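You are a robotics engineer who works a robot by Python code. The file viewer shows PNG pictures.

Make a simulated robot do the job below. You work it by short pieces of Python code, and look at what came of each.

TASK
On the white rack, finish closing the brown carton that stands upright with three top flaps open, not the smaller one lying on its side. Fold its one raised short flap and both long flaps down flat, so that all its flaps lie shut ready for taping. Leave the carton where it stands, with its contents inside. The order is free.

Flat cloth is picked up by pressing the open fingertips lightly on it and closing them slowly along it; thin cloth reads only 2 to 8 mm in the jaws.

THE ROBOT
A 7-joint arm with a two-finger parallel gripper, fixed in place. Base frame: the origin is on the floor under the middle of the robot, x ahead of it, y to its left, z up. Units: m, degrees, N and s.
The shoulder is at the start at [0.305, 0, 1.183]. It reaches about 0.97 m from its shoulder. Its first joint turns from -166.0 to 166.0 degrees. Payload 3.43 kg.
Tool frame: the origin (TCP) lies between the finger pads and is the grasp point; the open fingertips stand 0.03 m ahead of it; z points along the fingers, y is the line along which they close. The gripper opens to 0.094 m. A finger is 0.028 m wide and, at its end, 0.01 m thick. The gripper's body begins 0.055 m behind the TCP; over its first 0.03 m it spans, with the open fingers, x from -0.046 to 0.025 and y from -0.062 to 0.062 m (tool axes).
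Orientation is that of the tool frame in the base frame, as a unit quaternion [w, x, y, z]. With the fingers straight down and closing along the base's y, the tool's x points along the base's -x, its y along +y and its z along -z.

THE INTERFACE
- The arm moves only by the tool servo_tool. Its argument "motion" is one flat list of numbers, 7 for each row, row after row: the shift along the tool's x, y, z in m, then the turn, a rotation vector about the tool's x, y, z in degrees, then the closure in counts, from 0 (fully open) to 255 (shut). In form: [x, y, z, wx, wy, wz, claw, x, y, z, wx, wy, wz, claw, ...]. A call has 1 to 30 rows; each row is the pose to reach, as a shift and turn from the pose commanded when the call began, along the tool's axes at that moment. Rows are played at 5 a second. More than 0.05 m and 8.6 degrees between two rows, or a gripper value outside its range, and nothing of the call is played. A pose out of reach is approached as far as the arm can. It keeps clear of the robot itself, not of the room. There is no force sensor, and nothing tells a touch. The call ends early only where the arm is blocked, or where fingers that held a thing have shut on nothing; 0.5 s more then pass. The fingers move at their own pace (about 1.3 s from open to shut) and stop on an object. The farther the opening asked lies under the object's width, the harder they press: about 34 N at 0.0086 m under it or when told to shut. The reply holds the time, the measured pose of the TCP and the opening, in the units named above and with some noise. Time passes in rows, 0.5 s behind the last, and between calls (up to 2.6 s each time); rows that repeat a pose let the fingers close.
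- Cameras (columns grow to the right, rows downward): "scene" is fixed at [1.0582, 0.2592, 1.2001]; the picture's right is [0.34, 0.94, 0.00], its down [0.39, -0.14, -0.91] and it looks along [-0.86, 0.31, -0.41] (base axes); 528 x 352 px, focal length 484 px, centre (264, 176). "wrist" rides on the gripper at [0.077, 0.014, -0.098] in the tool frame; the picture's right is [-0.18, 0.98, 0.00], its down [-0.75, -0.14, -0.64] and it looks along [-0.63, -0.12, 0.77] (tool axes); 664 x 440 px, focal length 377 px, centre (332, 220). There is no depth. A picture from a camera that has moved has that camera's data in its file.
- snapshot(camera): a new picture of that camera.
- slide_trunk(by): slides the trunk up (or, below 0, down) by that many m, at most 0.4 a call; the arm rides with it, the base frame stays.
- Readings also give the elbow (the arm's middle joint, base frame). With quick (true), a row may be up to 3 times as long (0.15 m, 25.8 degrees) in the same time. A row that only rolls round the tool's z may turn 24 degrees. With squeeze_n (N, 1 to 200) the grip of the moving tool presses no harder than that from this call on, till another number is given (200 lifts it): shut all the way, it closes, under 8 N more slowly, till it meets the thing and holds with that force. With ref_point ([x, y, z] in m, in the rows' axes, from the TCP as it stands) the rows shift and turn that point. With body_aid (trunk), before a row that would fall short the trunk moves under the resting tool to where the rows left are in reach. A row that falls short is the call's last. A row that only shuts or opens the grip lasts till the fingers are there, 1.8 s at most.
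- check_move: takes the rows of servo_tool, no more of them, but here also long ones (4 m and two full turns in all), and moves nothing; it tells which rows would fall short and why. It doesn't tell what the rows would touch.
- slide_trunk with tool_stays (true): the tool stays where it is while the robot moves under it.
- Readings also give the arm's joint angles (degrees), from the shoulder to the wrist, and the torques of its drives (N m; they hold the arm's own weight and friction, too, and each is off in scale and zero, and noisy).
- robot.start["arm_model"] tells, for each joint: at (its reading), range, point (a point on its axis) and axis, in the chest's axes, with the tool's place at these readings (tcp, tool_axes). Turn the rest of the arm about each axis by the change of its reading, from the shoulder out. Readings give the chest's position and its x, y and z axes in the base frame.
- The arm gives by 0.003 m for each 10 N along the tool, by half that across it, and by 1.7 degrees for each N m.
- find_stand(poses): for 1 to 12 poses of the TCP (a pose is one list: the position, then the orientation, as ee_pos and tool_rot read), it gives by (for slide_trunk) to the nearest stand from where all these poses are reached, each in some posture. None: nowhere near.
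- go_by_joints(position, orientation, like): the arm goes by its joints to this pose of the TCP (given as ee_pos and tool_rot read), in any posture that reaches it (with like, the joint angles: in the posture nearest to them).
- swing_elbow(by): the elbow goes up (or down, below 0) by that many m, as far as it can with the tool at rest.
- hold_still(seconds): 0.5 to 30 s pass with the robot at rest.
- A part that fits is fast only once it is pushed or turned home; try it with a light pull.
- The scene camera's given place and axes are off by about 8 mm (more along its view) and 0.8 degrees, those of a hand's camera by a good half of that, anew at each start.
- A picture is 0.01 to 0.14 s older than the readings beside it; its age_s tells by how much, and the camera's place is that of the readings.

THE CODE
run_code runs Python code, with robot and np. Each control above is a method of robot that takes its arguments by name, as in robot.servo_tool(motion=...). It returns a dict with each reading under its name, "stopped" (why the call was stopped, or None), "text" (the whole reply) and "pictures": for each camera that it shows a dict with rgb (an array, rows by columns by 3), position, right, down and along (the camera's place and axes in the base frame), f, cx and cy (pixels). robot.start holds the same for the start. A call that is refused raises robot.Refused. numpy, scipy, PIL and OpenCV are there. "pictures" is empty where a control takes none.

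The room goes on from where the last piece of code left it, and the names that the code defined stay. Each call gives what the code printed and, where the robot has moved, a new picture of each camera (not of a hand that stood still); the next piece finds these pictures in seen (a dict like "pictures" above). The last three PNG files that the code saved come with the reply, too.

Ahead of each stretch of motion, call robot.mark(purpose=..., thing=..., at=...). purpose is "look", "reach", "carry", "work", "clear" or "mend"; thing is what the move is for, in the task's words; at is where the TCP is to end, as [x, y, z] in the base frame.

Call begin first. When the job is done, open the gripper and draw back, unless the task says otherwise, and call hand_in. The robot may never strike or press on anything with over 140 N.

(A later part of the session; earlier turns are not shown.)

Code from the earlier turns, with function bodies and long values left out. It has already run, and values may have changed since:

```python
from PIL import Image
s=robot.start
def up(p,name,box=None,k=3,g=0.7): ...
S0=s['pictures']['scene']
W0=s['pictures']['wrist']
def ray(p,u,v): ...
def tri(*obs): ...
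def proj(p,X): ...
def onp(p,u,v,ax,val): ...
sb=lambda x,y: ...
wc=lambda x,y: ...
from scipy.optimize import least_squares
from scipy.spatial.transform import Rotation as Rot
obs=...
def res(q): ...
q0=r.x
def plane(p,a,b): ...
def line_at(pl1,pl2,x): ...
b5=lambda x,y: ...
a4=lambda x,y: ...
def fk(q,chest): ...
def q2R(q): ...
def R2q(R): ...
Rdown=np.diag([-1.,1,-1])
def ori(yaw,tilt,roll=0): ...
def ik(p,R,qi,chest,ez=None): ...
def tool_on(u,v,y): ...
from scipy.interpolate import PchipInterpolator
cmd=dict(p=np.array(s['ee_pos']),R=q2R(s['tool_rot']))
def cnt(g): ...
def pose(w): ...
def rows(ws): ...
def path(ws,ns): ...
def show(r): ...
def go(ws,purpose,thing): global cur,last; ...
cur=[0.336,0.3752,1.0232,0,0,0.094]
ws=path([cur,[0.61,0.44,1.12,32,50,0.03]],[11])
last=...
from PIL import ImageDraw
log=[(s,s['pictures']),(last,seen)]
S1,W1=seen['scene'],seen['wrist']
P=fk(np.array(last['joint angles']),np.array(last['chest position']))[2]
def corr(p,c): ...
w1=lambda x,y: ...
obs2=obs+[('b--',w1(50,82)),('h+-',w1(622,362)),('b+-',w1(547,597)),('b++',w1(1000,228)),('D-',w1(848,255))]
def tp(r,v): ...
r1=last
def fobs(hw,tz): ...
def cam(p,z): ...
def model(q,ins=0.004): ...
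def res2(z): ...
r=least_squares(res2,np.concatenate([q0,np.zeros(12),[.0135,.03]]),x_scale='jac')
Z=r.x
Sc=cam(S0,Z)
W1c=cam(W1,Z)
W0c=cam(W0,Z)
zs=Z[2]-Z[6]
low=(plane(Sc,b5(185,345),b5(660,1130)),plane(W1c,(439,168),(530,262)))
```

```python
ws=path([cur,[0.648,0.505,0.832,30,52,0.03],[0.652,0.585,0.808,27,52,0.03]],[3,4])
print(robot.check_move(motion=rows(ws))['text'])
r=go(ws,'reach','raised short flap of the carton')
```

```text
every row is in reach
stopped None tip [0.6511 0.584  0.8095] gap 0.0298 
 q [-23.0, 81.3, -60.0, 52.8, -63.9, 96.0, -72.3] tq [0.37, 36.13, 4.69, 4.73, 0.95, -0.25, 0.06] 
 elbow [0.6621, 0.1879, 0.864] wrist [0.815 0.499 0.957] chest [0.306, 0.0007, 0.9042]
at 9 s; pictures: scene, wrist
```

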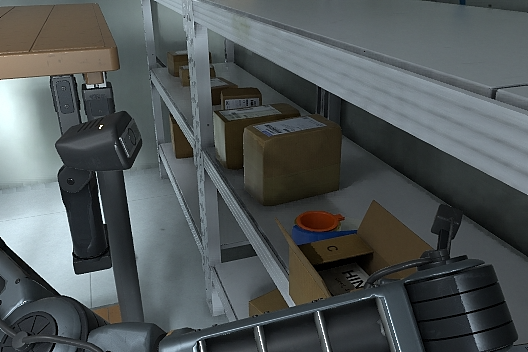

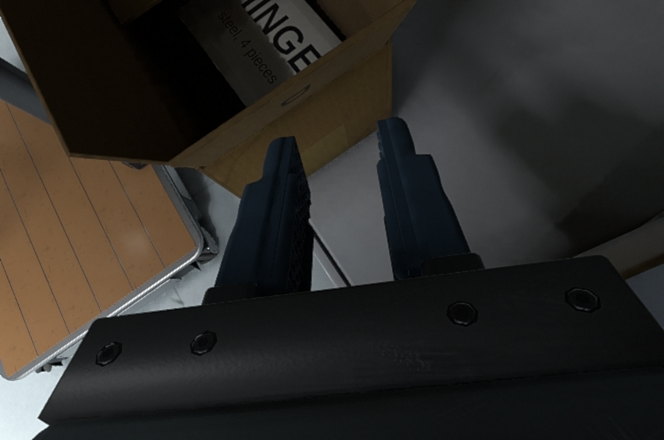

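```python
S2,W2=seen['scene'],seen['wrist'];r2=last
up(W2,'a.png',box=(0,0,450,260),k=3,g=0.5)
up(W2,'b.png',k=2,g=0.5)
for k,v in model(Z).items():print(k,((proj(cam(W2,Z),v))*3).round())
print(onp(cam(W2,Z),600,245,2,0.70),onp(cam(W2,Z),660,220,2,0.70))
```

```text
h-- [230. -99.]
b-- [487. 173.]
h-+ [ 688. -420.]
b-+ [822. -60.]
N- [-143. -299.]
F- [ 686. -865.]
D- [475. 491.]
C- [354.  74.]
h+- [579. 504.]
b+- [768. 631.]
h++ [1146.  115.]
b++ [1158.  364.]
N+ [211. 450.]
F+ [1298. -288.]
D+ [1219.  -22.]
C+ [ 811. -244.]
[0.7459 0.6881 0.7   ] [0.753  0.7243 0.7   ]
at 9 s; pictures: a.png, b.png
```

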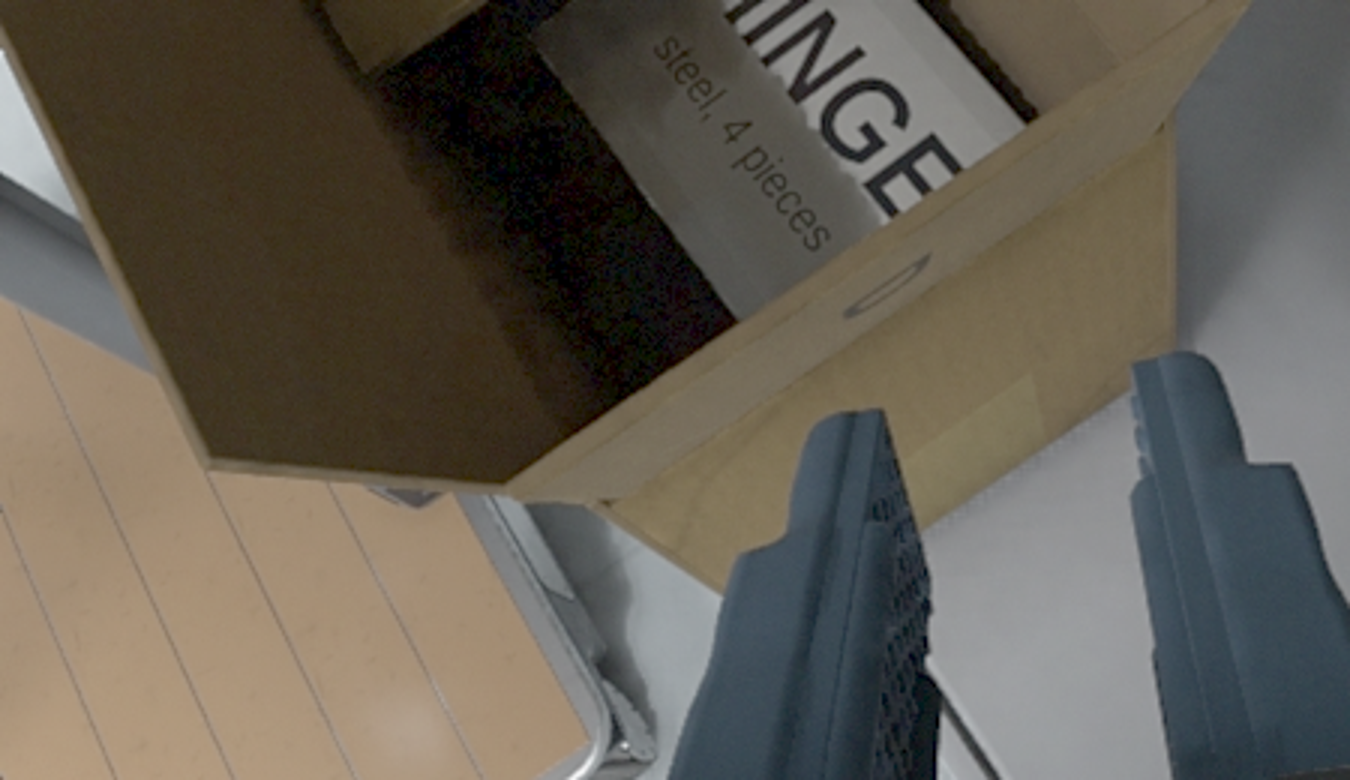

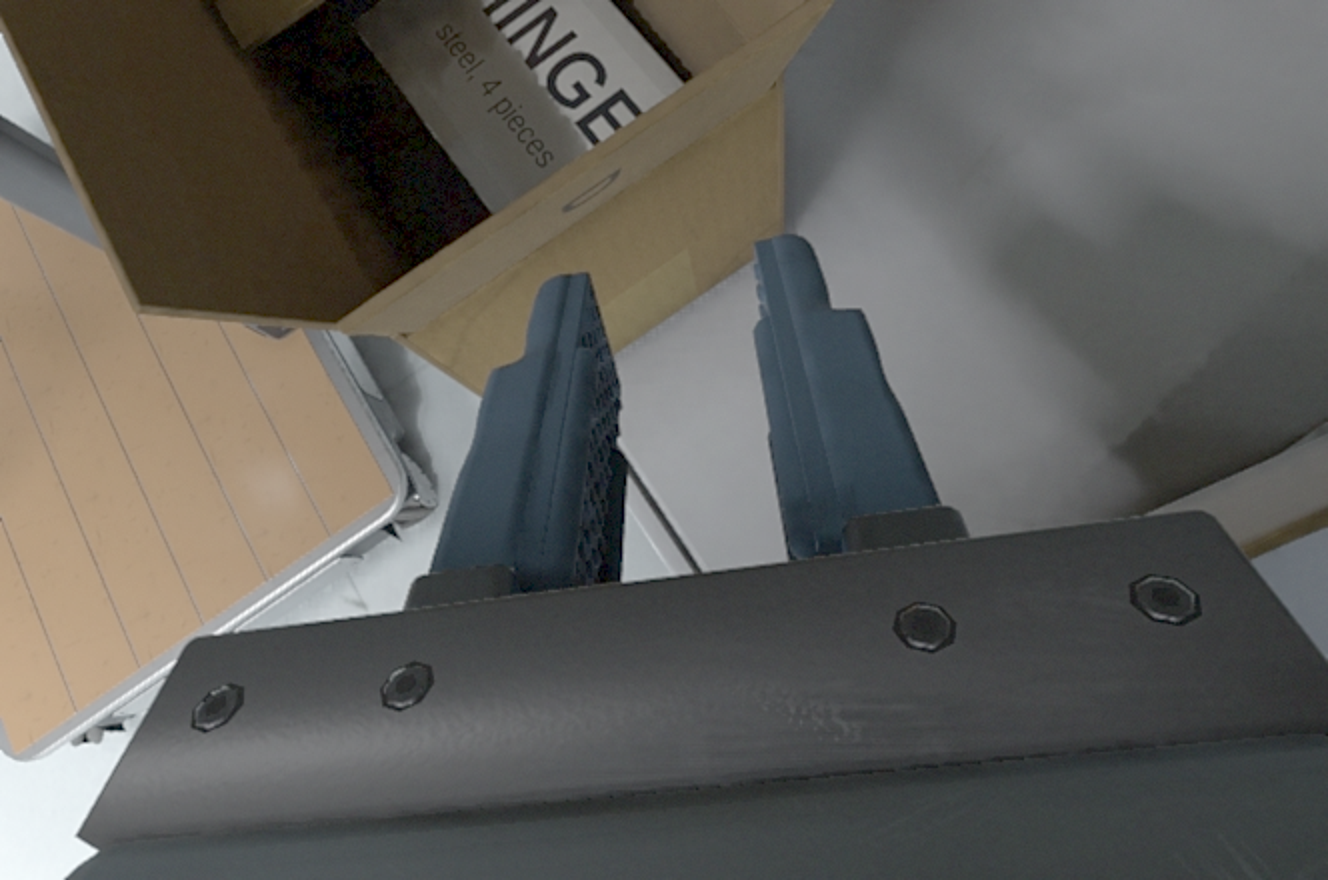

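```python
w2=lambda x,y:(W2,x/3,y/3)
obs2+=[('C-',w2(368,76)),('D-',w2(503,488)),('h+-',w2(598,507)),('h++',w2(1172,120)),('N+',w2(208,464))]
r=least_squares(res2,Z,x_scale='jac',loss='soft_l1',f_scale=1.5);Z=r.x
print(Z.round(4));print(r.fun.round(1))
M=model(Z)
for k,v in M.items():print(k,v.round(4))
print('contents s',tri((cam(W2,Z),*w2(817,238)[1:]),(cam(W1,Z),*w1(652,77)[1:])))
def boxpts(xr,yr,zr,n=7):
    g=np.stack(np.meshgrid(np.linspace(*xr,n),np.linspace(*yr,n),np.linspace(*zr,n)),-1).reshape(-1,3);return g
def hand(w):
    p,R=pose(w);g=w[5]/2
    fing=np.vstack([boxpts((-.0133,.0133),(sg*g,sg*(g+.009)),(.008,.03),5) for sg in(1,-1)]+[boxpts((-.014,.014),(sg*g,sg*(g+.014)),(-.055,.008)) for sg in(1,-1)])
    body=np.vstack([boxpts((-.046,.025),(-.055,.055),(-.085,-.055),12),boxpts((-.046,.046),(-.055,.055),(-.14,-.085),8)])
    return fing@R.T+p,body@R.T+p,p-0.205*R[:,2]
def drect(X,o,a,b):
    u=np.clip((X-o)@a/(a@a),0,1);v=np.clip((X-o)@b/(b@b),0,1)
    return np.linalg.norm(X-o-np.outer(u,a)-np.outer(v,b),axis=1).min()
def clear(ws):
    q=np.array(last['joint angles']);chs=np.array(last['chest position'])
    for w in ws:
        f,b,wr=hand(w);A=np.vstack([f,b])
        dn=drect(A,M['h--'],M['h+-']-M['h--'],M['N-']-M['h--']);df=drect(A,M['h-+'],M['h++']-M['h-+'],M['F-']-M['h-+'])
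        print(np.round(w,3),'N %.3f F %.3f lowf %.3f lowb %.3f'%(dn,df,f[:,2].min(),b[:,2].min()),'wr',wr.round(3),'reach %.3f'%np.linalg.norm(wr-chs))
def onflap(h,inw,a,rho,yaw,tilt,gap,off=0.0015):
    # tip centre such that the fingertips just touch the flap's outer face
    a=np.radians(a);inw=np.array(inw,float);ez=np.array([0,0,1.])
    u=inw*np.cos(a)+ez*np.sin(a);n=-inw*np.sin(a)+ez*np.cos(a)
    R=ori(yaw,tilt);C=np.array([[x,y,0] for x in(-.0133,.0133) for y in(-gap/2-.006,gap/2+.006)])@R.T
    t=np.array(h)+rho*u+n*(off-(C@n).min())
    return list(t)+[yaw,tilt,gap]
hD=(M['h+-']+M['h++'])/2+[-.001,.003,0]
aa=[120,105,88,70,52,35,20,8,0,-5]
yw=np.linspace(24,8,len(aa));tl=np.linspace(51,40,len(aa));rh=np.linspace(.040,.048,len(aa))
wsD=[onflap(hD,(-1,0,0),a,r_,y,t,0.03) for a,y,t,r_ in zip(aa,yw,tl,rh)]
clear(wsD);print(robot.check_move(motion=rows(wsD))['text'])
```

```text
[  0.5008   0.5865   0.763   -0.7215   0.1776   0.1261   0.096    0.0623 117.0192 116.8159 116.036    0.501   -0.0032  -0.004    0.0034   0.3454
  -0.4517   0.7411  -0.0044   0.0043   0.0023   1.073   -0.113    0.4535   0.0133   0.0303]
[ 0.1 -0.5  0.2  0.4  1.   0.  -0.5  1.6 -0.5  1.2 -0.1  1.7 -0.5 -0.5  0.  -0.7  1.5 -1.   1.  -1.   0.4 -1.  -0.8  0.1 -1.8  1.7  4.  -0.5 -0.4
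 -1.  -0.8  2.8 -0.6 -1.2  0.3 -0.8 -0.7  0.7 -0.3 -0.2 -2.   2.7  0.5  1.5  0.8  0.3  7.3 -0.9  0.   0.1 -1.2  0.9 -0.4 -0.8 -0.9 -1.   1.9 -0.5
 -0.2 -1.1 -0.1  0.6 -1.  -0.3  0.1  0.  -0.6  1.3  3.1  0.2 -0.  -0.5  0.  -0.3 -0.5 -0.7  0.3  0.6 -0.8  1.2 -1.1  1.1  0.5  2.7 -0.3  1.1 -0.2
  0.3]
h-- [0.4112 0.5246 0.763 ]
b-- [0.4112 0.5246 0.667 ]
h-+ [0.4128 0.6507 0.763 ]
b-+ [0.4128 0.6507 0.667 ]
N- [0.4119 0.4973 0.8205]
F- [0.4142 0.6778 0.8206]
D- [0.6153 0.526  0.819 ]
C- [0.4746 0.5278 0.7636]
h+- [0.5889 0.5223 0.763 ]
b+- [0.5889 0.5223 0.667 ]
h++ [0.5904 0.6485 0.763 ]
b++ [0.5904 0.6485 0.667 ]
N+ [0.5875 0.4951 0.8205]
F+ [0.5898 0.6756 0.8206]
D+ [0.6167 0.6441 0.819 ]
C+ [0.4761 0.6459 0.7636]
contents s (array([0.5365, 0.5878, 0.7206]), [0.0003, 0.0003])
[ 0.627  0.588  0.787 24.    51.     0.03 ] N 0.056 F 0.060 lowf 0.777 lowb 0.805 wr [0.793 0.514 0.935] reach 0.709
[ 0.618  0.588  0.797 22.222 49.778  0.03 ] N 0.055 F 0.058 lowf 0.787 lowb 0.817 wr [0.784 0.521 0.949] reach 0.708
[ 0.604  0.588  0.805 20.444 48.556  0.03 ] N 0.053 F 0.055 lowf 0.795 lowb 0.827 wr [0.769 0.527 0.961] reach 0.703
[ 0.586  0.588  0.807 18.667 47.333  0.03 ] N 0.050 F 0.052 lowf 0.798 lowb 0.831 wr [0.75  0.533 0.967] reach 0.696
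[ 0.568  0.588  0.802 16.889 46.111  0.03 ] N 0.047 F 0.049 lowf 0.792 lowb 0.828 wr [0.73  0.539 0.965] reach 0.688
[ 0.556  0.588  0.794 15.111 44.889  0.03 ] N 0.038 F 0.045 lowf 0.785 lowb 0.822 wr [0.716 0.545 0.961] reach 0.684
[ 0.549  0.588  0.787 13.333 43.667  0.03 ] N 0.032 F 0.042 lowf 0.777 lowb 0.816 wr [0.707 0.551 0.957] reach 0.683
[ 0.544  0.588  0.779 11.556 42.444  0.03 ] N 0.030 F 0.040 lowf 0.770 lowb 0.811 wr [0.7   0.557 0.952] reach 0.683
[ 0.542  0.588  0.773  9.778 41.222  0.03 ] N 0.029 F 0.038 lowf 0.765 lowb 0.807 wr [0.694 0.562 0.95 ] reach 0.684
[ 0.54   0.588  0.77   8.    40.     0.03 ] N 0.030 F 0.038 lowf 0.761 lowb 0.805 wr [0.689 0.567 0.95 ] reach 0.686
every row is in reach
at 9 s; pictures: scene, wrist
```

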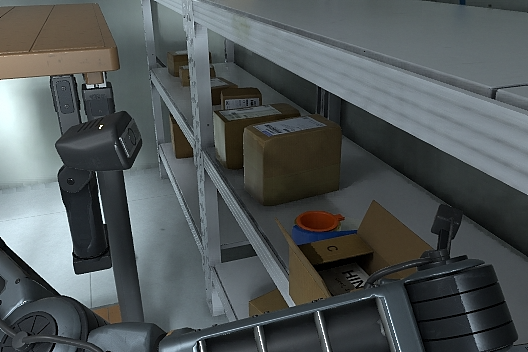

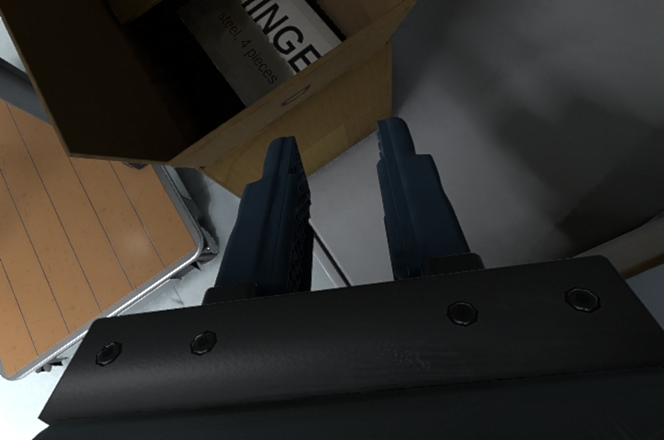

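```python
aa=[124,110,96,80,64,48,33,20,9,0,-6]
yw=np.linspace(25,8,len(aa));tl=[52,52,52,51,50,49,47,45,43,42,42];rh=[.047,.045,.043,.042,.042,.042,.043,.044,.045,.046,.046]
wsD=[onflap(hD,(-1,0,0),a,r_,y,t,0.03) for a,y,t,r_ in zip(aa,yw,tl,rh)]
r=go(wsD,'work','raised short flap of the carton')
```

```text
stopped None tip [0.5389 0.5884 0.771 ] gap 0.0298 
 q [-28.5, 80.8, -65.9, 63.3, -67.0, 99.1, -75.0] tq [0.38, 35.08, 5.79, 3.86, 0.95, -0.08, -0.04] 
 elbow [0.6409, 0.2218, 0.8543] wrist [0.694 0.566 0.949] chest [0.3056, 0.0011, 0.9055]
at 12 s; pictures: scene, wrist
```

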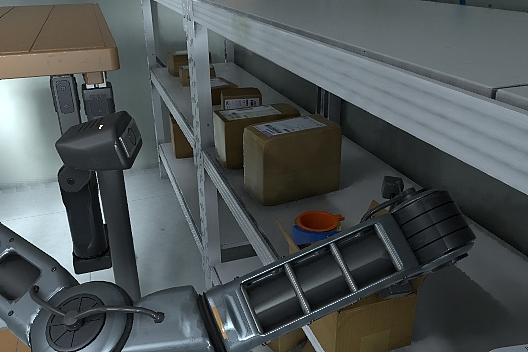

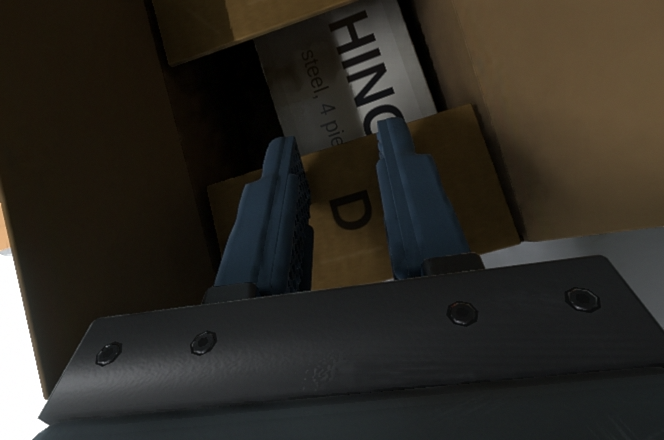

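```python
S3,W3=seen['scene'],seen['wrist'];r3=last
def overlay(p,z,name,k=2,g=0.5,box=None):
    up(p,name,box=box,k=k,g=g);I=Image.open(name);d=ImageDraw.Draw(I);c=cam(p,Z)
    for n,v in model(z).items():
        if (v-c['position'])@c['along']>0.02:
            u=(proj(c,v)-(box[:2] if box else 0))*k;d.ellipse([u[0]-3,u[1]-3,u[0]+3,u[1]+3],outline='red');d.text((u[0]+5,u[1]),n,fill='red')
    I.save(name)
z=Z.copy();z[10]=-3
overlay(W3,z,'a.png');overlay(S3,z,'b.png',k=5,box=(250,160,500,352),g=.7)
```

```text
at 12 s; pictures: a.png, b.png
```

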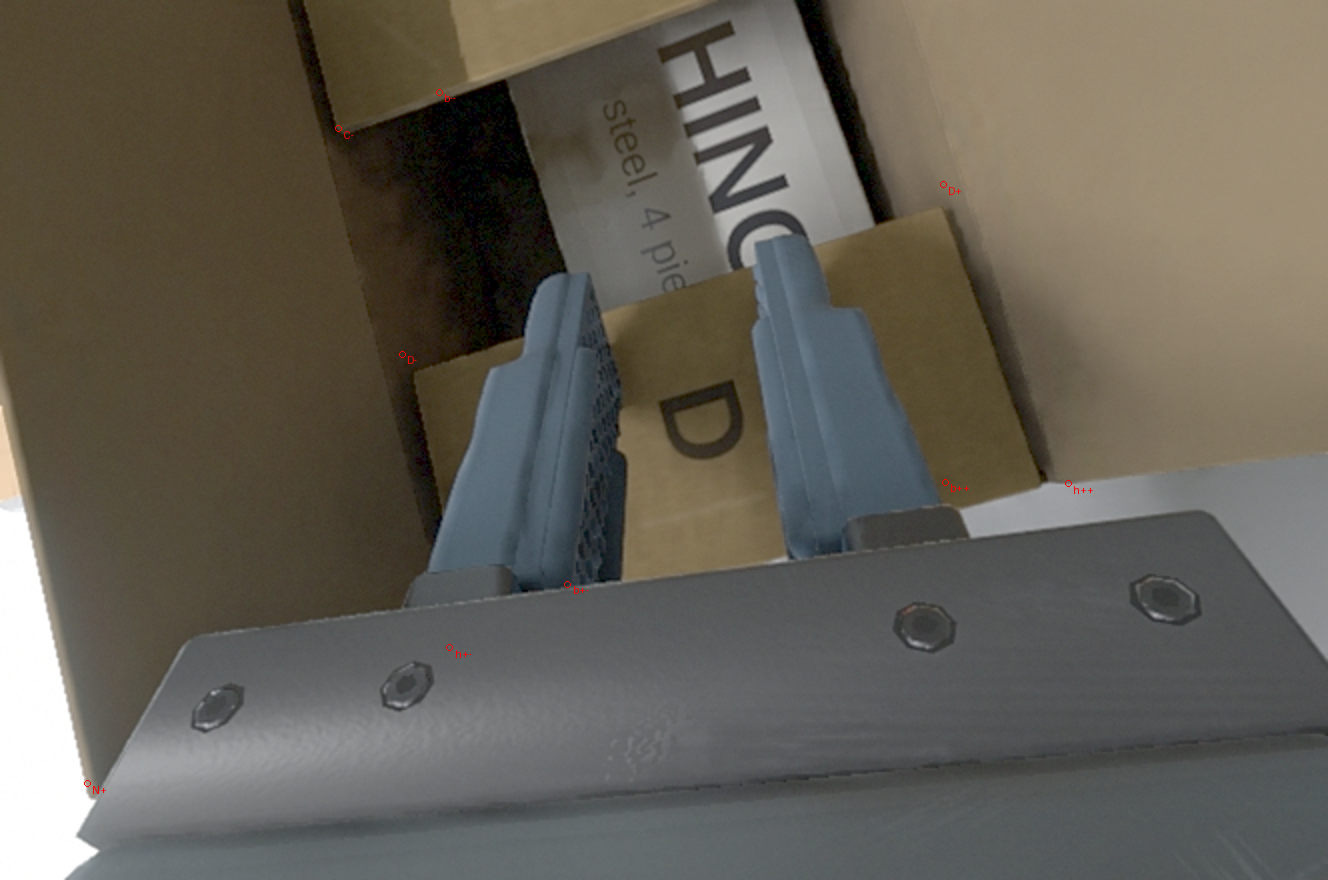

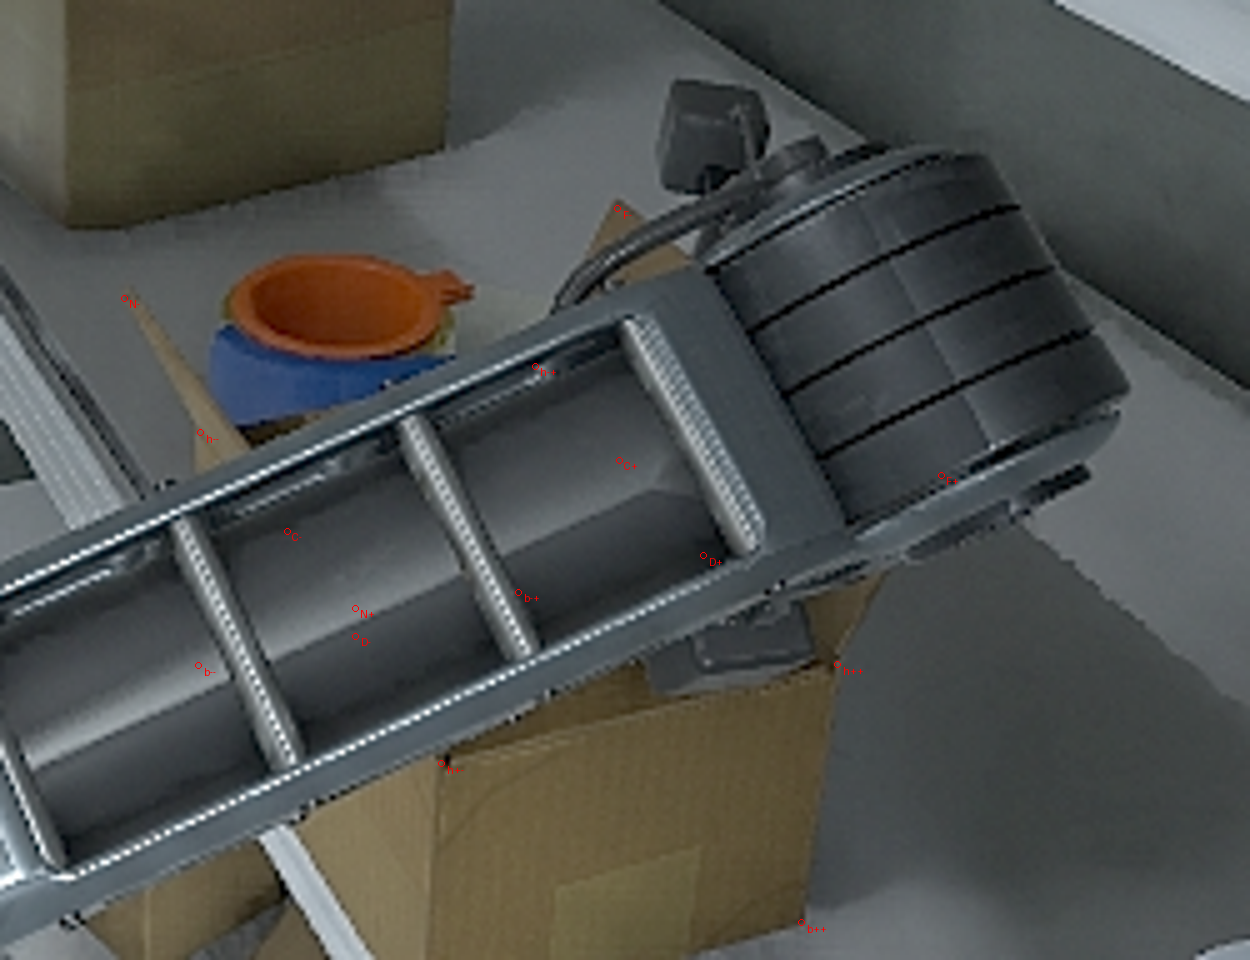

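```python
ws=path([cur,[0.537,0.582,0.805,10,48,0.03],[0.532,0.555,0.838,14,56,0.03]],[2,3])
clear(ws)
r=go(ws,'reach','near long flap of the carton')
```

```text
[ 0.539  0.586  0.789  8.934 45.075  0.03 ] N 0.032 F 0.044 lowf 0.780 lowb 0.816 wr [0.704 0.56  0.955] reach 0.688
[ 0.537  0.582  0.805 10.    48.     0.03 ] N 0.033 F 0.054 lowf 0.795 lowb 0.828 wr [0.709 0.552 0.962] reach 0.685
[ 0.535  0.576  0.818 11.199 50.786  0.03 ] N 0.033 F 0.066 lowf 0.808 lowb 0.836 wr [0.714 0.54  0.967] reach 0.679
[ 0.533  0.567  0.829 12.533 53.46   0.03 ] N 0.034 F 0.079 lowf 0.819 lowb 0.843 wr [0.718 0.526 0.969] reach 0.670
[ 0.532  0.555  0.838 14.    56.     0.03 ] N 0.031 F 0.093 lowf 0.827 lowb 0.847 wr [0.721 0.508 0.969] reach 0.658
stopped None tip [0.5307 0.555  0.8388] gap 0.0298 
 q [-21.8, 77.7, -59.2, 73.0, -57.7, 95.6, -63.9] tq [-0.58, 33.66, 5.8, 3.8, 1.15, -0.26, -0.06] 
 elbow [0.6623, 0.1789, 0.8377] wrist [0.718 0.507 0.976] chest [0.3056, 0.0009, 0.9055]
at 13 s; pictures: scene, wrist
```

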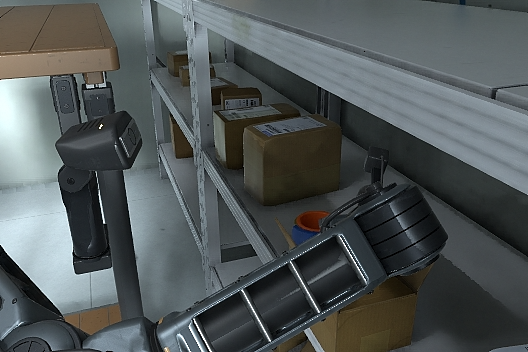

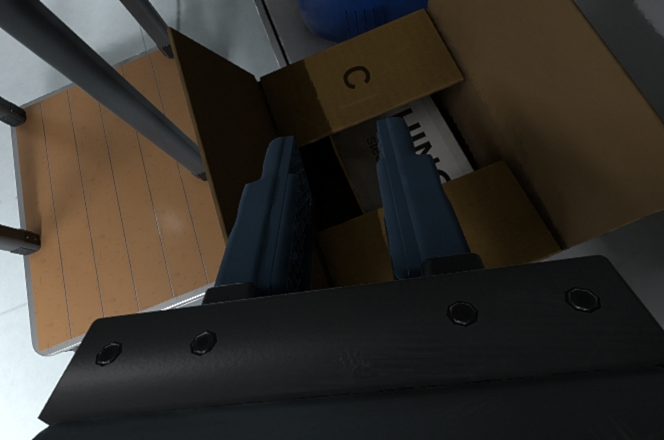

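```python
S4,W4=seen['scene'],seen['wrist'];r4=last
z=Z.copy();z[10]=-3
overlay(W4,z,'a.png',k=3,box=(150,0,664,300))
```

```text
at 13 s; pictures: a.png
```

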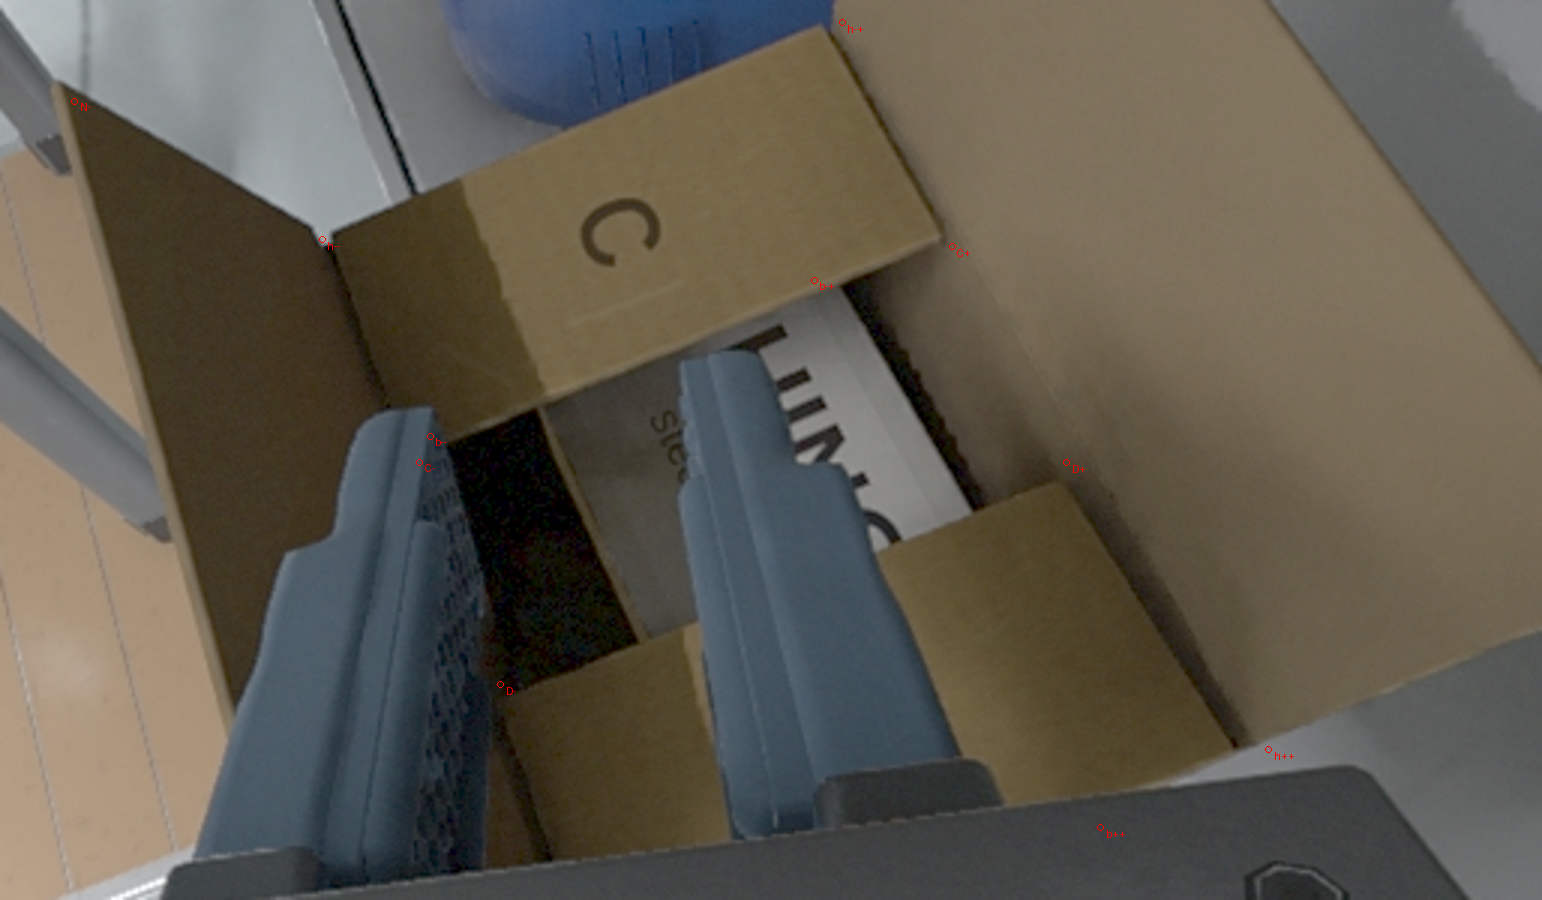

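```python
c3,c4,c0,cS=cam(W3,Z),cam(W4,Z),cam(W0,Z),cam(S0,Z)
p3=lambda x,y:(c3,x/2,y/2);p4=lambda x,y:(c4,150+x/3,y/3)
print('D hinge+',tri(p3(1040,485),p4(1236,749)))
print('D+',tri(p3(942,208),p4(1059,480)),'D-',tri(p3(414,372),p4(503,696)))
print('C+',tri(p4(941,235),(cS,*sb(737,430)[1:]),(c0,*wc(838,420)[1:])))
print('C hinge+',tri(p4(822,25),(cS,*sb(642,322)[1:])))
print('N-',tri(p4(56,82),(cS,*sb(152,228)[1:])))
print('C-',tri(p3(339,129),(cam(W2,Z),*w2(368,72)[1:])))
for zz in(.745,.75,.755,.76,.765):
    print(zz,[np.linalg.norm(onp(*a,2,zz)-onp(*b,2,zz)).round(4) for a,b in[(p3(942,208),p3(414,372)),(p4(1059,480),p4(503,696)),(p4(822,25),p4(333,232)),(p4(822,25),p4(941,235))]],onp(*p3(942,208),2,zz),onp(*p4(1059,480),2,zz))
```

```text
D hinge+ (array([0.5886, 0.6419, 0.7672]), [0.0002, 0.0002])
D+ (array([0.5289, 0.6454, 0.7536]), [0.001, 0.001]) D- (array([0.5279, 0.5265, 0.7554]), [0.0012, 0.0012])
C+ (array([0.4729, 0.6457, 0.763 ]), [0.0007, 0.0006, 0.0005])
C hinge+ (array([0.4129, 0.6481, 0.7633]), [0.0021, 0.0021])
N- (array([0.4132, 0.4971, 0.8253]), [0.001, 0.001])
C- (array([0.4758, 0.5286, 0.7653]), [0.0, 0.0])
0.745 [np.float64(0.126), np.float64(0.1236), np.float64(0.1294), np.float64(0.0662)] [0.5276 0.6484 0.745 ] [0.5252 0.6489 0.745 ]
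0.75 [np.float64(0.1223), np.float64(0.1209), np.float64(0.1265), np.float64(0.0648)] [0.529  0.6468 0.75  ] [0.5268 0.6467 0.75  ]
0.755 [np.float64(0.1186), np.float64(0.1182), np.float64(0.1237), np.float64(0.0633)] [0.5303 0.6452 0.755 ] [0.5284 0.6445 0.755 ]
0.76 [np.float64(0.1148), np.float64(0.1154), np.float64(0.1208), np.float64(0.0618)] [0.5317 0.6435 0.76  ] [0.5299 0.6422 0.76  ]
0.765 [np.float64(0.1111), np.float64(0.1127), np.float64(0.118), np.float64(0.0604)] [0.5331 0.6419 0.765 ] [0.5315 0.64   0.765 ]
at 13 s; pictures: none, as the robot has not moved
```

```python
M['N-']=np.array([0.413,0.497,0.825]);M['F-']=np.array([0.414,0.678,0.825])
hN=np.array([0.493,0.525,0.767])
aa=[128,113,98,82,66,50,35,22,11,3]
yw=np.linspace(24,12,len(aa));tl=[53,53,52,52,51,50,49,47,46,45];rh=[.043,.042,.042,.041,.040,.040,.040,.040,.041,.042]
wsN=[onflap(hN,(0,1,0),a,r_,y,t,0.014) for a,y,t,r_ in zip(aa,yw,tl,rh)]
wsA=path([cur,[0.516,0.505,0.851,19,55,0.018],[0.502,0.466,0.839,23,54,0.014],wsN[0]],[3,2,3])
clear(wsA);clear(wsN[1:])
print(robot.check_move(motion=rows(list(wsA)+wsN[1:]))['text'])
```

```text
[ 0.527  0.539  0.846 15.542 55.727  0.025] N 0.023 F 0.112 lowf 0.835 lowb 0.856 wr [0.714 0.487 0.978] reach 0.640
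[ 0.522  0.523  0.85  17.217 55.388  0.021] N 0.015 F 0.131 lowf 0.839 lowb 0.860 wr [0.707 0.465 0.983] reach 0.619
[ 0.516  0.505  0.851 19.    55.     0.018] N 0.015 F 0.150 lowf 0.840 lowb 0.862 wr [0.698 0.442 0.986] reach 0.596
[ 0.509  0.481  0.847 21.307 54.5    0.015] N 0.012 F 0.172 lowf 0.836 lowb 0.859 wr [0.687 0.411 0.984] reach 0.566
[ 0.502  0.466  0.839 23.    54.     0.014] N 0.018 F 0.184 lowf 0.828 lowb 0.852 wr [0.677 0.392 0.977] reach 0.544
[ 0.498  0.467  0.827 23.526 53.612  0.014] N 0.015 F 0.179 lowf 0.817 lowb 0.841 wr [0.671 0.391 0.967] reach 0.538
[ 0.495  0.471  0.81  23.874 53.273  0.014] N 0.009 F 0.171 lowf 0.799 lowb 0.824 wr [0.667 0.395 0.951] reach 0.536
[ 0.493  0.483  0.789 24.    53.     0.014] N 0.004 F 0.153 lowf 0.778 lowb 0.803 wr [0.664 0.406 0.93 ] reach 0.542
[ 0.493  0.491  0.798 22.667 53.     0.014] N 0.002 F 0.148 lowf 0.787 lowb 0.812 wr [0.666 0.418 0.939] reach 0.553
[ 0.493  0.501  0.806 21.333 52.     0.014] N 0.002 F 0.140 lowf 0.796 lowb 0.822 wr [0.665 0.434 0.951] reach 0.565
[ 0.493  0.516  0.81  20.    52.     0.014] N 0.002 F 0.127 lowf 0.799 lowb 0.826 wr [0.667 0.453 0.954] reach 0.581
[ 0.493  0.528  0.809 18.667 51.     0.014] N 0.002 F 0.115 lowf 0.799 lowb 0.827 wr [0.666 0.47  0.957] reach 0.593
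[ 0.493  0.539  0.808 17.333 50.     0.014] N 0.003 F 0.104 lowf 0.797 lowb 0.827 wr [0.665 0.485 0.959] reach 0.605
[ 0.493  0.549  0.803 16.    49.     0.014] N 0.004 F 0.091 lowf 0.793 lowb 0.824 wr [0.663 0.5   0.957] reach 0.616
[ 0.493  0.557  0.795 14.667 47.     0.014] N 0.003 F 0.080 lowf 0.786 lowb 0.820 wr [0.659 0.513 0.956] reach 0.625
[ 0.493  0.563  0.787 13.333 46.     0.014] N 0.002 F 0.070 lowf 0.778 lowb 0.813 wr [0.657 0.524 0.951] reach 0.632
[ 0.493  0.566  0.781 12.    45.     0.014] N 0.002 F 0.062 lowf 0.771 lowb 0.808 wr [0.656 0.532 0.947] reach 0.637
every row is in reach
at 13 s; pictures: scene, wrist
```

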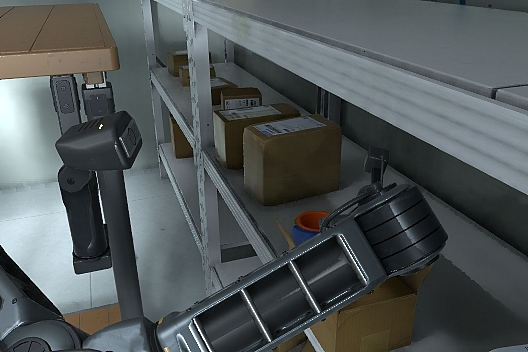

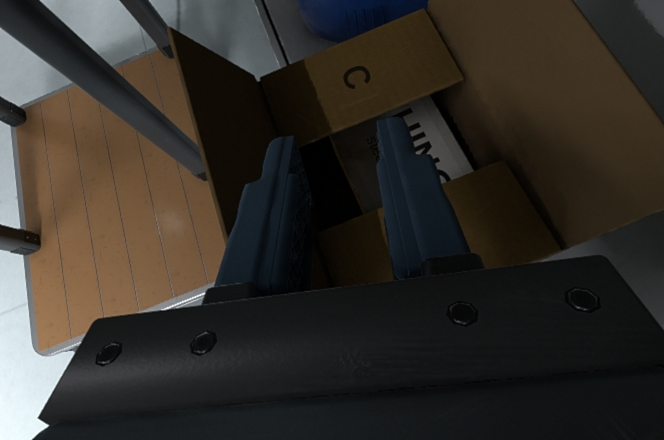

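```python
wsA=path([cur,[0.516,0.505,0.851,19,55,0.018],[0.502,0.466,0.839,23,54,0.014],[0.493,0.477,0.796,24,53,0.014]],[3,2,3])
r=go(wsA,'reach','near long flap of the carton')
```

```text
stopped None tip [0.4906 0.4751 0.7972] gap 0.0151 
 q [-7.0, 68.8, -63.0, 102.9, -65.6, 84.7, -46.7] tq [0.43, 28.13, 5.87, 3.72, 0.75, -0.54, 0.05] 
 elbow [0.6805, 0.0804, 0.7732] wrist [0.659 0.398 0.941] chest [0.3048, 0.0003, 0.9023]
at 15 s; pictures: scene, wrist
```

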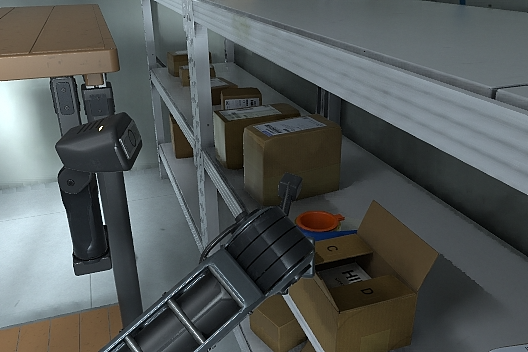

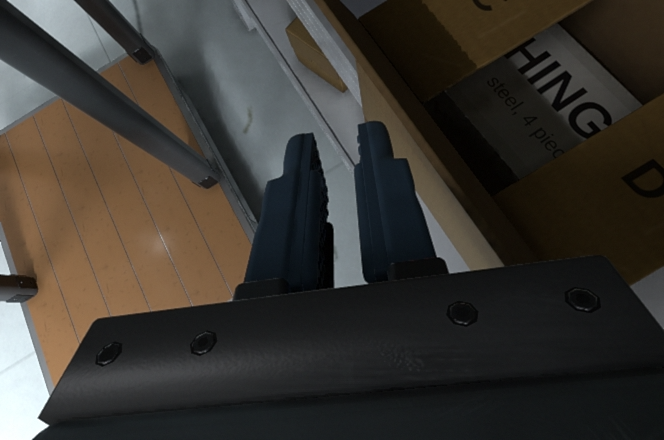

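```python
S5,W5=seen['scene'],seen['wrist'];r5=last
z=Z.copy();z[10]=0
overlay(S5,z,'a.png',k=8,box=(290,195,450,335),g=.55)
for a in(0,-5,-10):
    z[10]=a;print(a,((proj(cS,model(z)['D+'])-[290,195])*8).round())
```

```text
0 [807. 595.]
-5 [805. 619.]
-10 [805. 644.]
at 15 s; pictures: a.png
```

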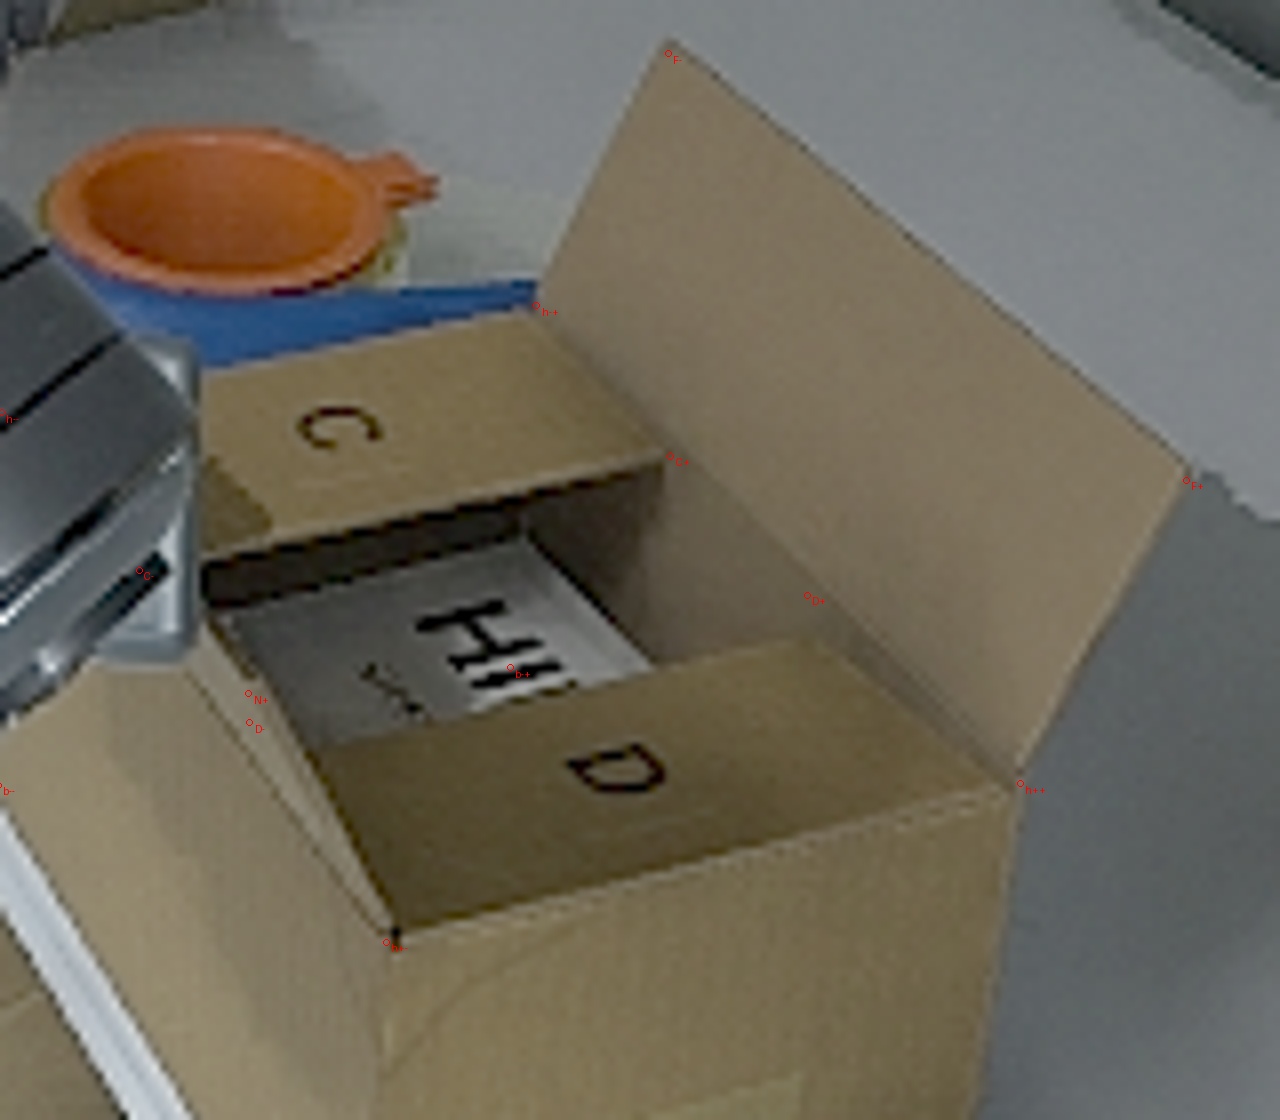

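```python
# general waypoints: tip xyz, rotation vector (deg, base axes) from Rdown, gap
def pose(w):
    R=ori(w[3],w[4]) if len(w)==6 else Rot.from_rotvec(w[3:6],degrees=True).as_matrix()@Rdown
    return np.array(w[:3])-0.03*R[:,2],R
def rv(R):return Rot.from_matrix(R@Rdown.T).as_rotvec(degrees=True)
def G(w):return list(w[:3])+list(rv(pose(w)[1]))+[w[-1]]
def rows(ws):
    out=[]
    for w in ws:
        p,R=pose(w)
        out+=list(cmd['R'].T@(p-cmd['p']))+list(Rot.from_matrix(cmd['R'].T@R).as_rotvec(degrees=True))+[cnt(w[-1])]
    return [float(x) for x in out]
def hand(w):
    p,R=pose(w);g=w[-1]/2
    fing=np.vstack([boxpts((-.0133,.0133),(sg*g,sg*(g+.009)),(.008,.03),7) for sg in(1,-1)]+[boxpts((-.014,.014),(sg*g,sg*(g+.014)),(-.055,.008),10) for sg in(1,-1)])
    body=np.vstack([boxpts((-.046,.025),(-.05,.05),(-.085,-.055),12),boxpts((-.046,.03),(-.05,.05),(-.14,-.085),10),boxpts((.06,.103),(-.004,.034),(-.125,-.085),5)])
    return fing@R.T+p,body@R.T+p,p-0.205*R[:,2]
z=Z.copy();z[10]=-8;M['D-']=model(z)['D-'];M['D+']=model(z)['D+']
def clear(ws):
    for w in ws:
        f,b,wr=hand(w);A=np.vstack([f,b])
        dn=drect(A,M['h--'],M['h+-']-M['h--'],M['N-']-M['h--']);df=drect(A,M['h-+'],M['h++']-M['h-+'],M['F-']-M['h-+'])
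        dc=drect(A,M['h--'],M['h-+']-M['h--'],(M['C-']-M['h--'])*[1,0,1]);dd=drect(A,M['h+-'],M['h++']-M['h+-'],(M['D-']-M['h+-'])*[1,0,1])
        db=np.hypot(max(0,.54-wr[1]),max(0,1.042-wr[2]-.005))-.058
        print(np.round(w,3),'N %.3f F %.3f C %.3f D %.3f beam %.3f low %.3f'%(dn,df,dc,dd,db,f[:,2].min()),'reach %.3f'%np.linalg.norm(wr-last['chest position']))
def oriB(beta,phi):return Rot.from_euler('y',-beta,degrees=True).as_matrix()@Rot.from_euler('x',phi,degrees=True).as_matrix()@Rdown
vB=rv(oriB(22,30));v0=np.array(G(cur)[3:6]);mix=lambda t:list(v0+(vB-v0)*t)
wsM=path([G(cur),[0.488,0.465,0.838]+mix(.25)+[0],[0.478,0.505,0.858]+mix(.6)+[0],[0.478,0.572,0.822]+mix(.95)+[0],[0.499,0.607,0.765]+mix(1)+[0],[0.511,0.625,0.738]+mix(1)+[0]],[3,4,4,3,3])
clear(wsM);print(robot.check_move(motion=rows(wsM))['text'])
q=np.array(last['joint angles']);chs=np.array(last['chest position'])
for w in wsM[::4]:
    q,e=ik(*pose(w),q,chs);print(q.round(),round(e,2),fk(q,chs)[2][3].round(3))
```

```text
[  0.492   0.469   0.813  12.617  46.149 -19.954   0.007] N 0.012 F 0.176 C 0.069 D 0.070 beam 0.102 low 0.803 reach 0.526
[  0.49    0.466   0.828  14.161  40.011 -17.62    0.002] N 0.021 F 0.186 C 0.082 D 0.086 beam 0.096 low 0.818 reach 0.516
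[  0.488   0.465   0.838  15.728  33.777 -15.251   0.   ] N 0.026 F 0.191 C 0.091 D 0.096 beam 0.094 low 0.829 reach 0.507
[  0.485   0.469   0.845  17.327  27.421 -12.835   0.   ] N 0.026 F 0.191 C 0.095 D 0.102 beam 0.092 low 0.837 reach 0.499
[  0.482   0.479   0.852  18.951  20.963 -10.38    0.   ] N 0.026 F 0.185 C 0.097 D 0.106 beam 0.085 low 0.844 reach 0.496
[ 0.479  0.492  0.856 20.585 14.463 -7.909  0.   ] N 0.028 F 0.175 C 0.097 D 0.109 beam 0.076 low 0.850 reach 0.494
[ 0.478  0.505  0.858 22.214  7.985 -5.446  0.   ] N 0.028 F 0.164 C 0.095 D 0.108 beam 0.067 low 0.853 reach 0.491
[ 0.478  0.52   0.855 24.046  0.702 -2.678  0.   ] N 0.030 F 0.150 C 0.088 D 0.103 beam 0.058 low 0.851 reach 0.488
[ 0.478  0.538  0.846 26.017 -7.136  0.302  0.   ] N 0.037 F 0.129 C 0.077 D 0.096 beam 0.047 low 0.841 reach 0.483
[  0.478   0.556   0.835  27.708 -13.863   2.859   0.   ] N 0.042 F 0.108 C 0.064 D 0.087 beam 0.035 low 0.827 reach 0.482
[  0.478   0.572   0.822  28.701 -17.808   4.358   0.   ] N 0.038 F 0.088 C 0.050 D 0.076 beam 0.026 low 0.814 reach 0.485
[  0.482   0.585   0.804  29.164 -19.652   5.059   0.   ] N 0.018 F 0.068 C 0.032 D 0.059 beam 0.023 low 0.796 reach 0.491
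[  0.491   0.597   0.782  29.499 -20.981   5.565   0.   ] N 0.010 F 0.048 C 0.011 D 0.036 beam 0.030 low 0.773 reach 0.498
[  0.499   0.607   0.765  29.627 -21.493   5.759   0.   ] N 0.007 F 0.035 C 0.009 D 0.018 beam 0.039 low 0.756 reach 0.506
[  0.504   0.614   0.753  29.627 -21.493   5.759   0.   ] N 0.008 F 0.027 C 0.008 D 0.009 beam 0.046 low 0.744 reach 0.513
[  0.508   0.621   0.744  29.627 -21.493   5.759   0.   ] N 0.008 F 0.023 C 0.009 D 0.009 beam 0.053 low 0.735 reach 0.520
[  0.511   0.625   0.738  29.627 -21.493   5.759   0.   ] N 0.008 F 0.022 C 0.009 D 0.008 beam 0.057 low 0.729 reach 0.524
every row is in reach
[ -7.  72. -63. 105. -67.  86. -46.] 0.0 [0.686 0.081 0.8  ]
[-11.  86. -63. 111. -79.  89. -46.] 0.0 [0.693 0.108 0.894]
[ -19.   96.  -72.  113. -100.   90.  -48.] 0.0 [0.668 0.165 0.962]
[ -26.   96.  -84.  110. -118.   86.  -49.] 0.0 [0.648 0.207 0.947]
[ -27.   92.  -89.  105. -123.   82.  -52.] 0.0 [0.645 0.216 0.921]
at 15 s; pictures: scene, wrist
```

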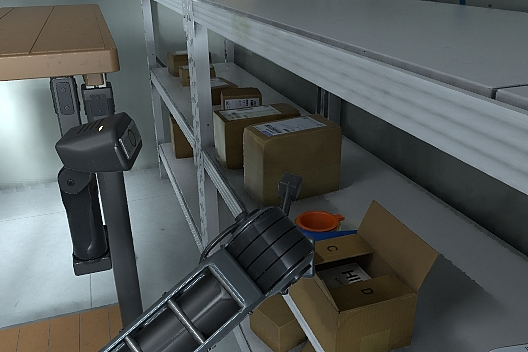

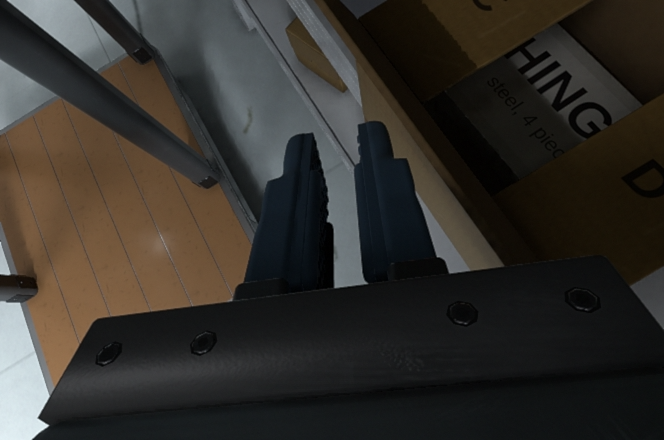

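```python
g=[0.014]
wsM=path([G(cur),[0.488,0.467,0.836]+mix(.25)+g,[0.478,0.508,0.855]+mix(.6)+g,[0.478,0.575,0.824]+mix(.95)+g,[0.500,0.611,0.768]+mix(1)+g,[0.512,0.627,0.741]+mix(1)+g],[3,3,3,3,3])
clear(wsM[-7:])
r=go(wsM,'mend','short flap of the carton')
```

```text
[  0.478   0.575   0.824  28.701 -17.808   4.358   0.014] N 0.039 F 0.082 C 0.049 D 0.075 beam 0.023 low 0.812 reach 0.488
[  0.483   0.59    0.806  29.181 -19.719   5.085   0.014] N 0.021 F 0.061 C 0.031 D 0.057 beam 0.019 low 0.794 reach 0.495
[  0.492   0.602   0.785  29.507 -21.015   5.577   0.014] N 0.015 F 0.041 C 0.012 D 0.034 beam 0.025 low 0.773 reach 0.503
[  0.5     0.611   0.768  29.627 -21.493   5.759   0.014] N 0.012 F 0.026 C 0.011 D 0.016 beam 0.035 low 0.756 reach 0.510
[  0.505   0.618   0.757  29.627 -21.493   5.759   0.014] N 0.012 F 0.018 C 0.011 D 0.007 beam 0.042 low 0.744 reach 0.517
[  0.509   0.624   0.747  29.627 -21.493   5.759   0.014] N 0.012 F 0.012 C 0.011 D 0.006 beam 0.049 low 0.735 reach 0.523
[  0.512   0.627   0.741  29.627 -21.493   5.759   0.014] N 0.012 F 0.012 C 0.011 D 0.005 beam 0.054 low 0.729 reach 0.526
Traceback (most recent call last):
  File "code22", line 5, in <module>
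    r=go(wsM,'mend','short flap of the carton')
  File "code7", line 23, in go
    r=robot.servo_tool(motion=rows(ws));last=r
Refused: row 4 steps farther than a row can; nothing moved
at 15 s; pictures: scene, wrist
```

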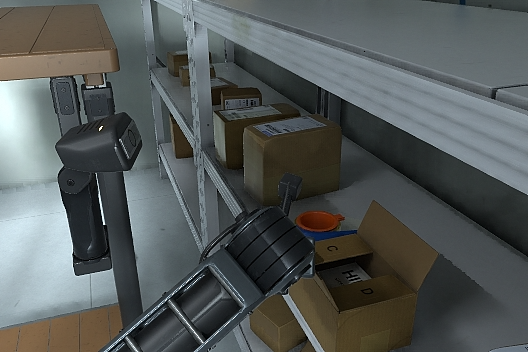

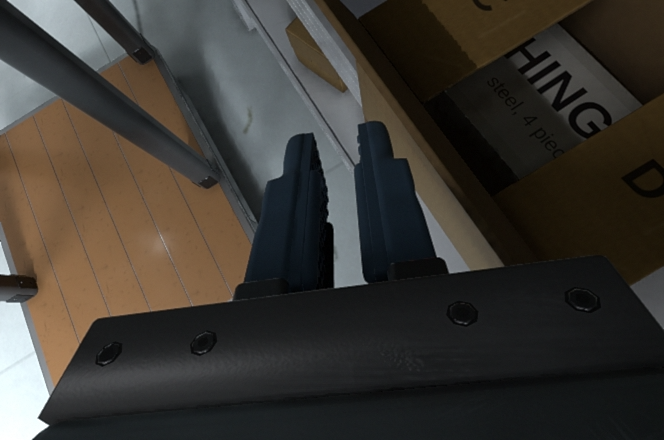

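```python
def stepmax(ws):
    ps=[(cmd['p'],cmd['R'])]+[pose(w) for w in ws]
    return max(np.linalg.norm(a[0]-b[0]) for a,b in zip(ps,ps[1:])),max(np.degrees(Rot.from_matrix(a[1].T@b[1]).magnitude()) for a,b in zip(ps,ps[1:]))
wsM=path([G(cur),[0.488,0.467,0.836]+mix(.28)+g,[0.478,0.508,0.855]+mix(.63)+g,[0.478,0.573,0.824]+mix(.95)+g,[0.499,0.610,0.768]+mix(1)+g,[0.511,0.626,0.741]+mix(1)+g],[3,4,4,3,3])
print(stepmax(wsM))
r=go(wsM,'mend','short flap of the carton')
```

```text
(np.float64(0.026934394335214044), np.float64(7.752019079279378))
stopped None tip [0.5084 0.6261 0.7423] gap 0.0151 
 q [-27.1, 93.6, -88.8, 105.4, -121.9, 81.4, -50.8] tq [0.07, 29.04, 7.64, 0.8, -0.82, -0.19, 0.04] 
 elbow [0.6454, 0.2205, 0.9293] wrist [0.43  0.507 0.934] chest [0.3047, 0.0007, 0.9026]
at 19 s; pictures: scene, wrist
```

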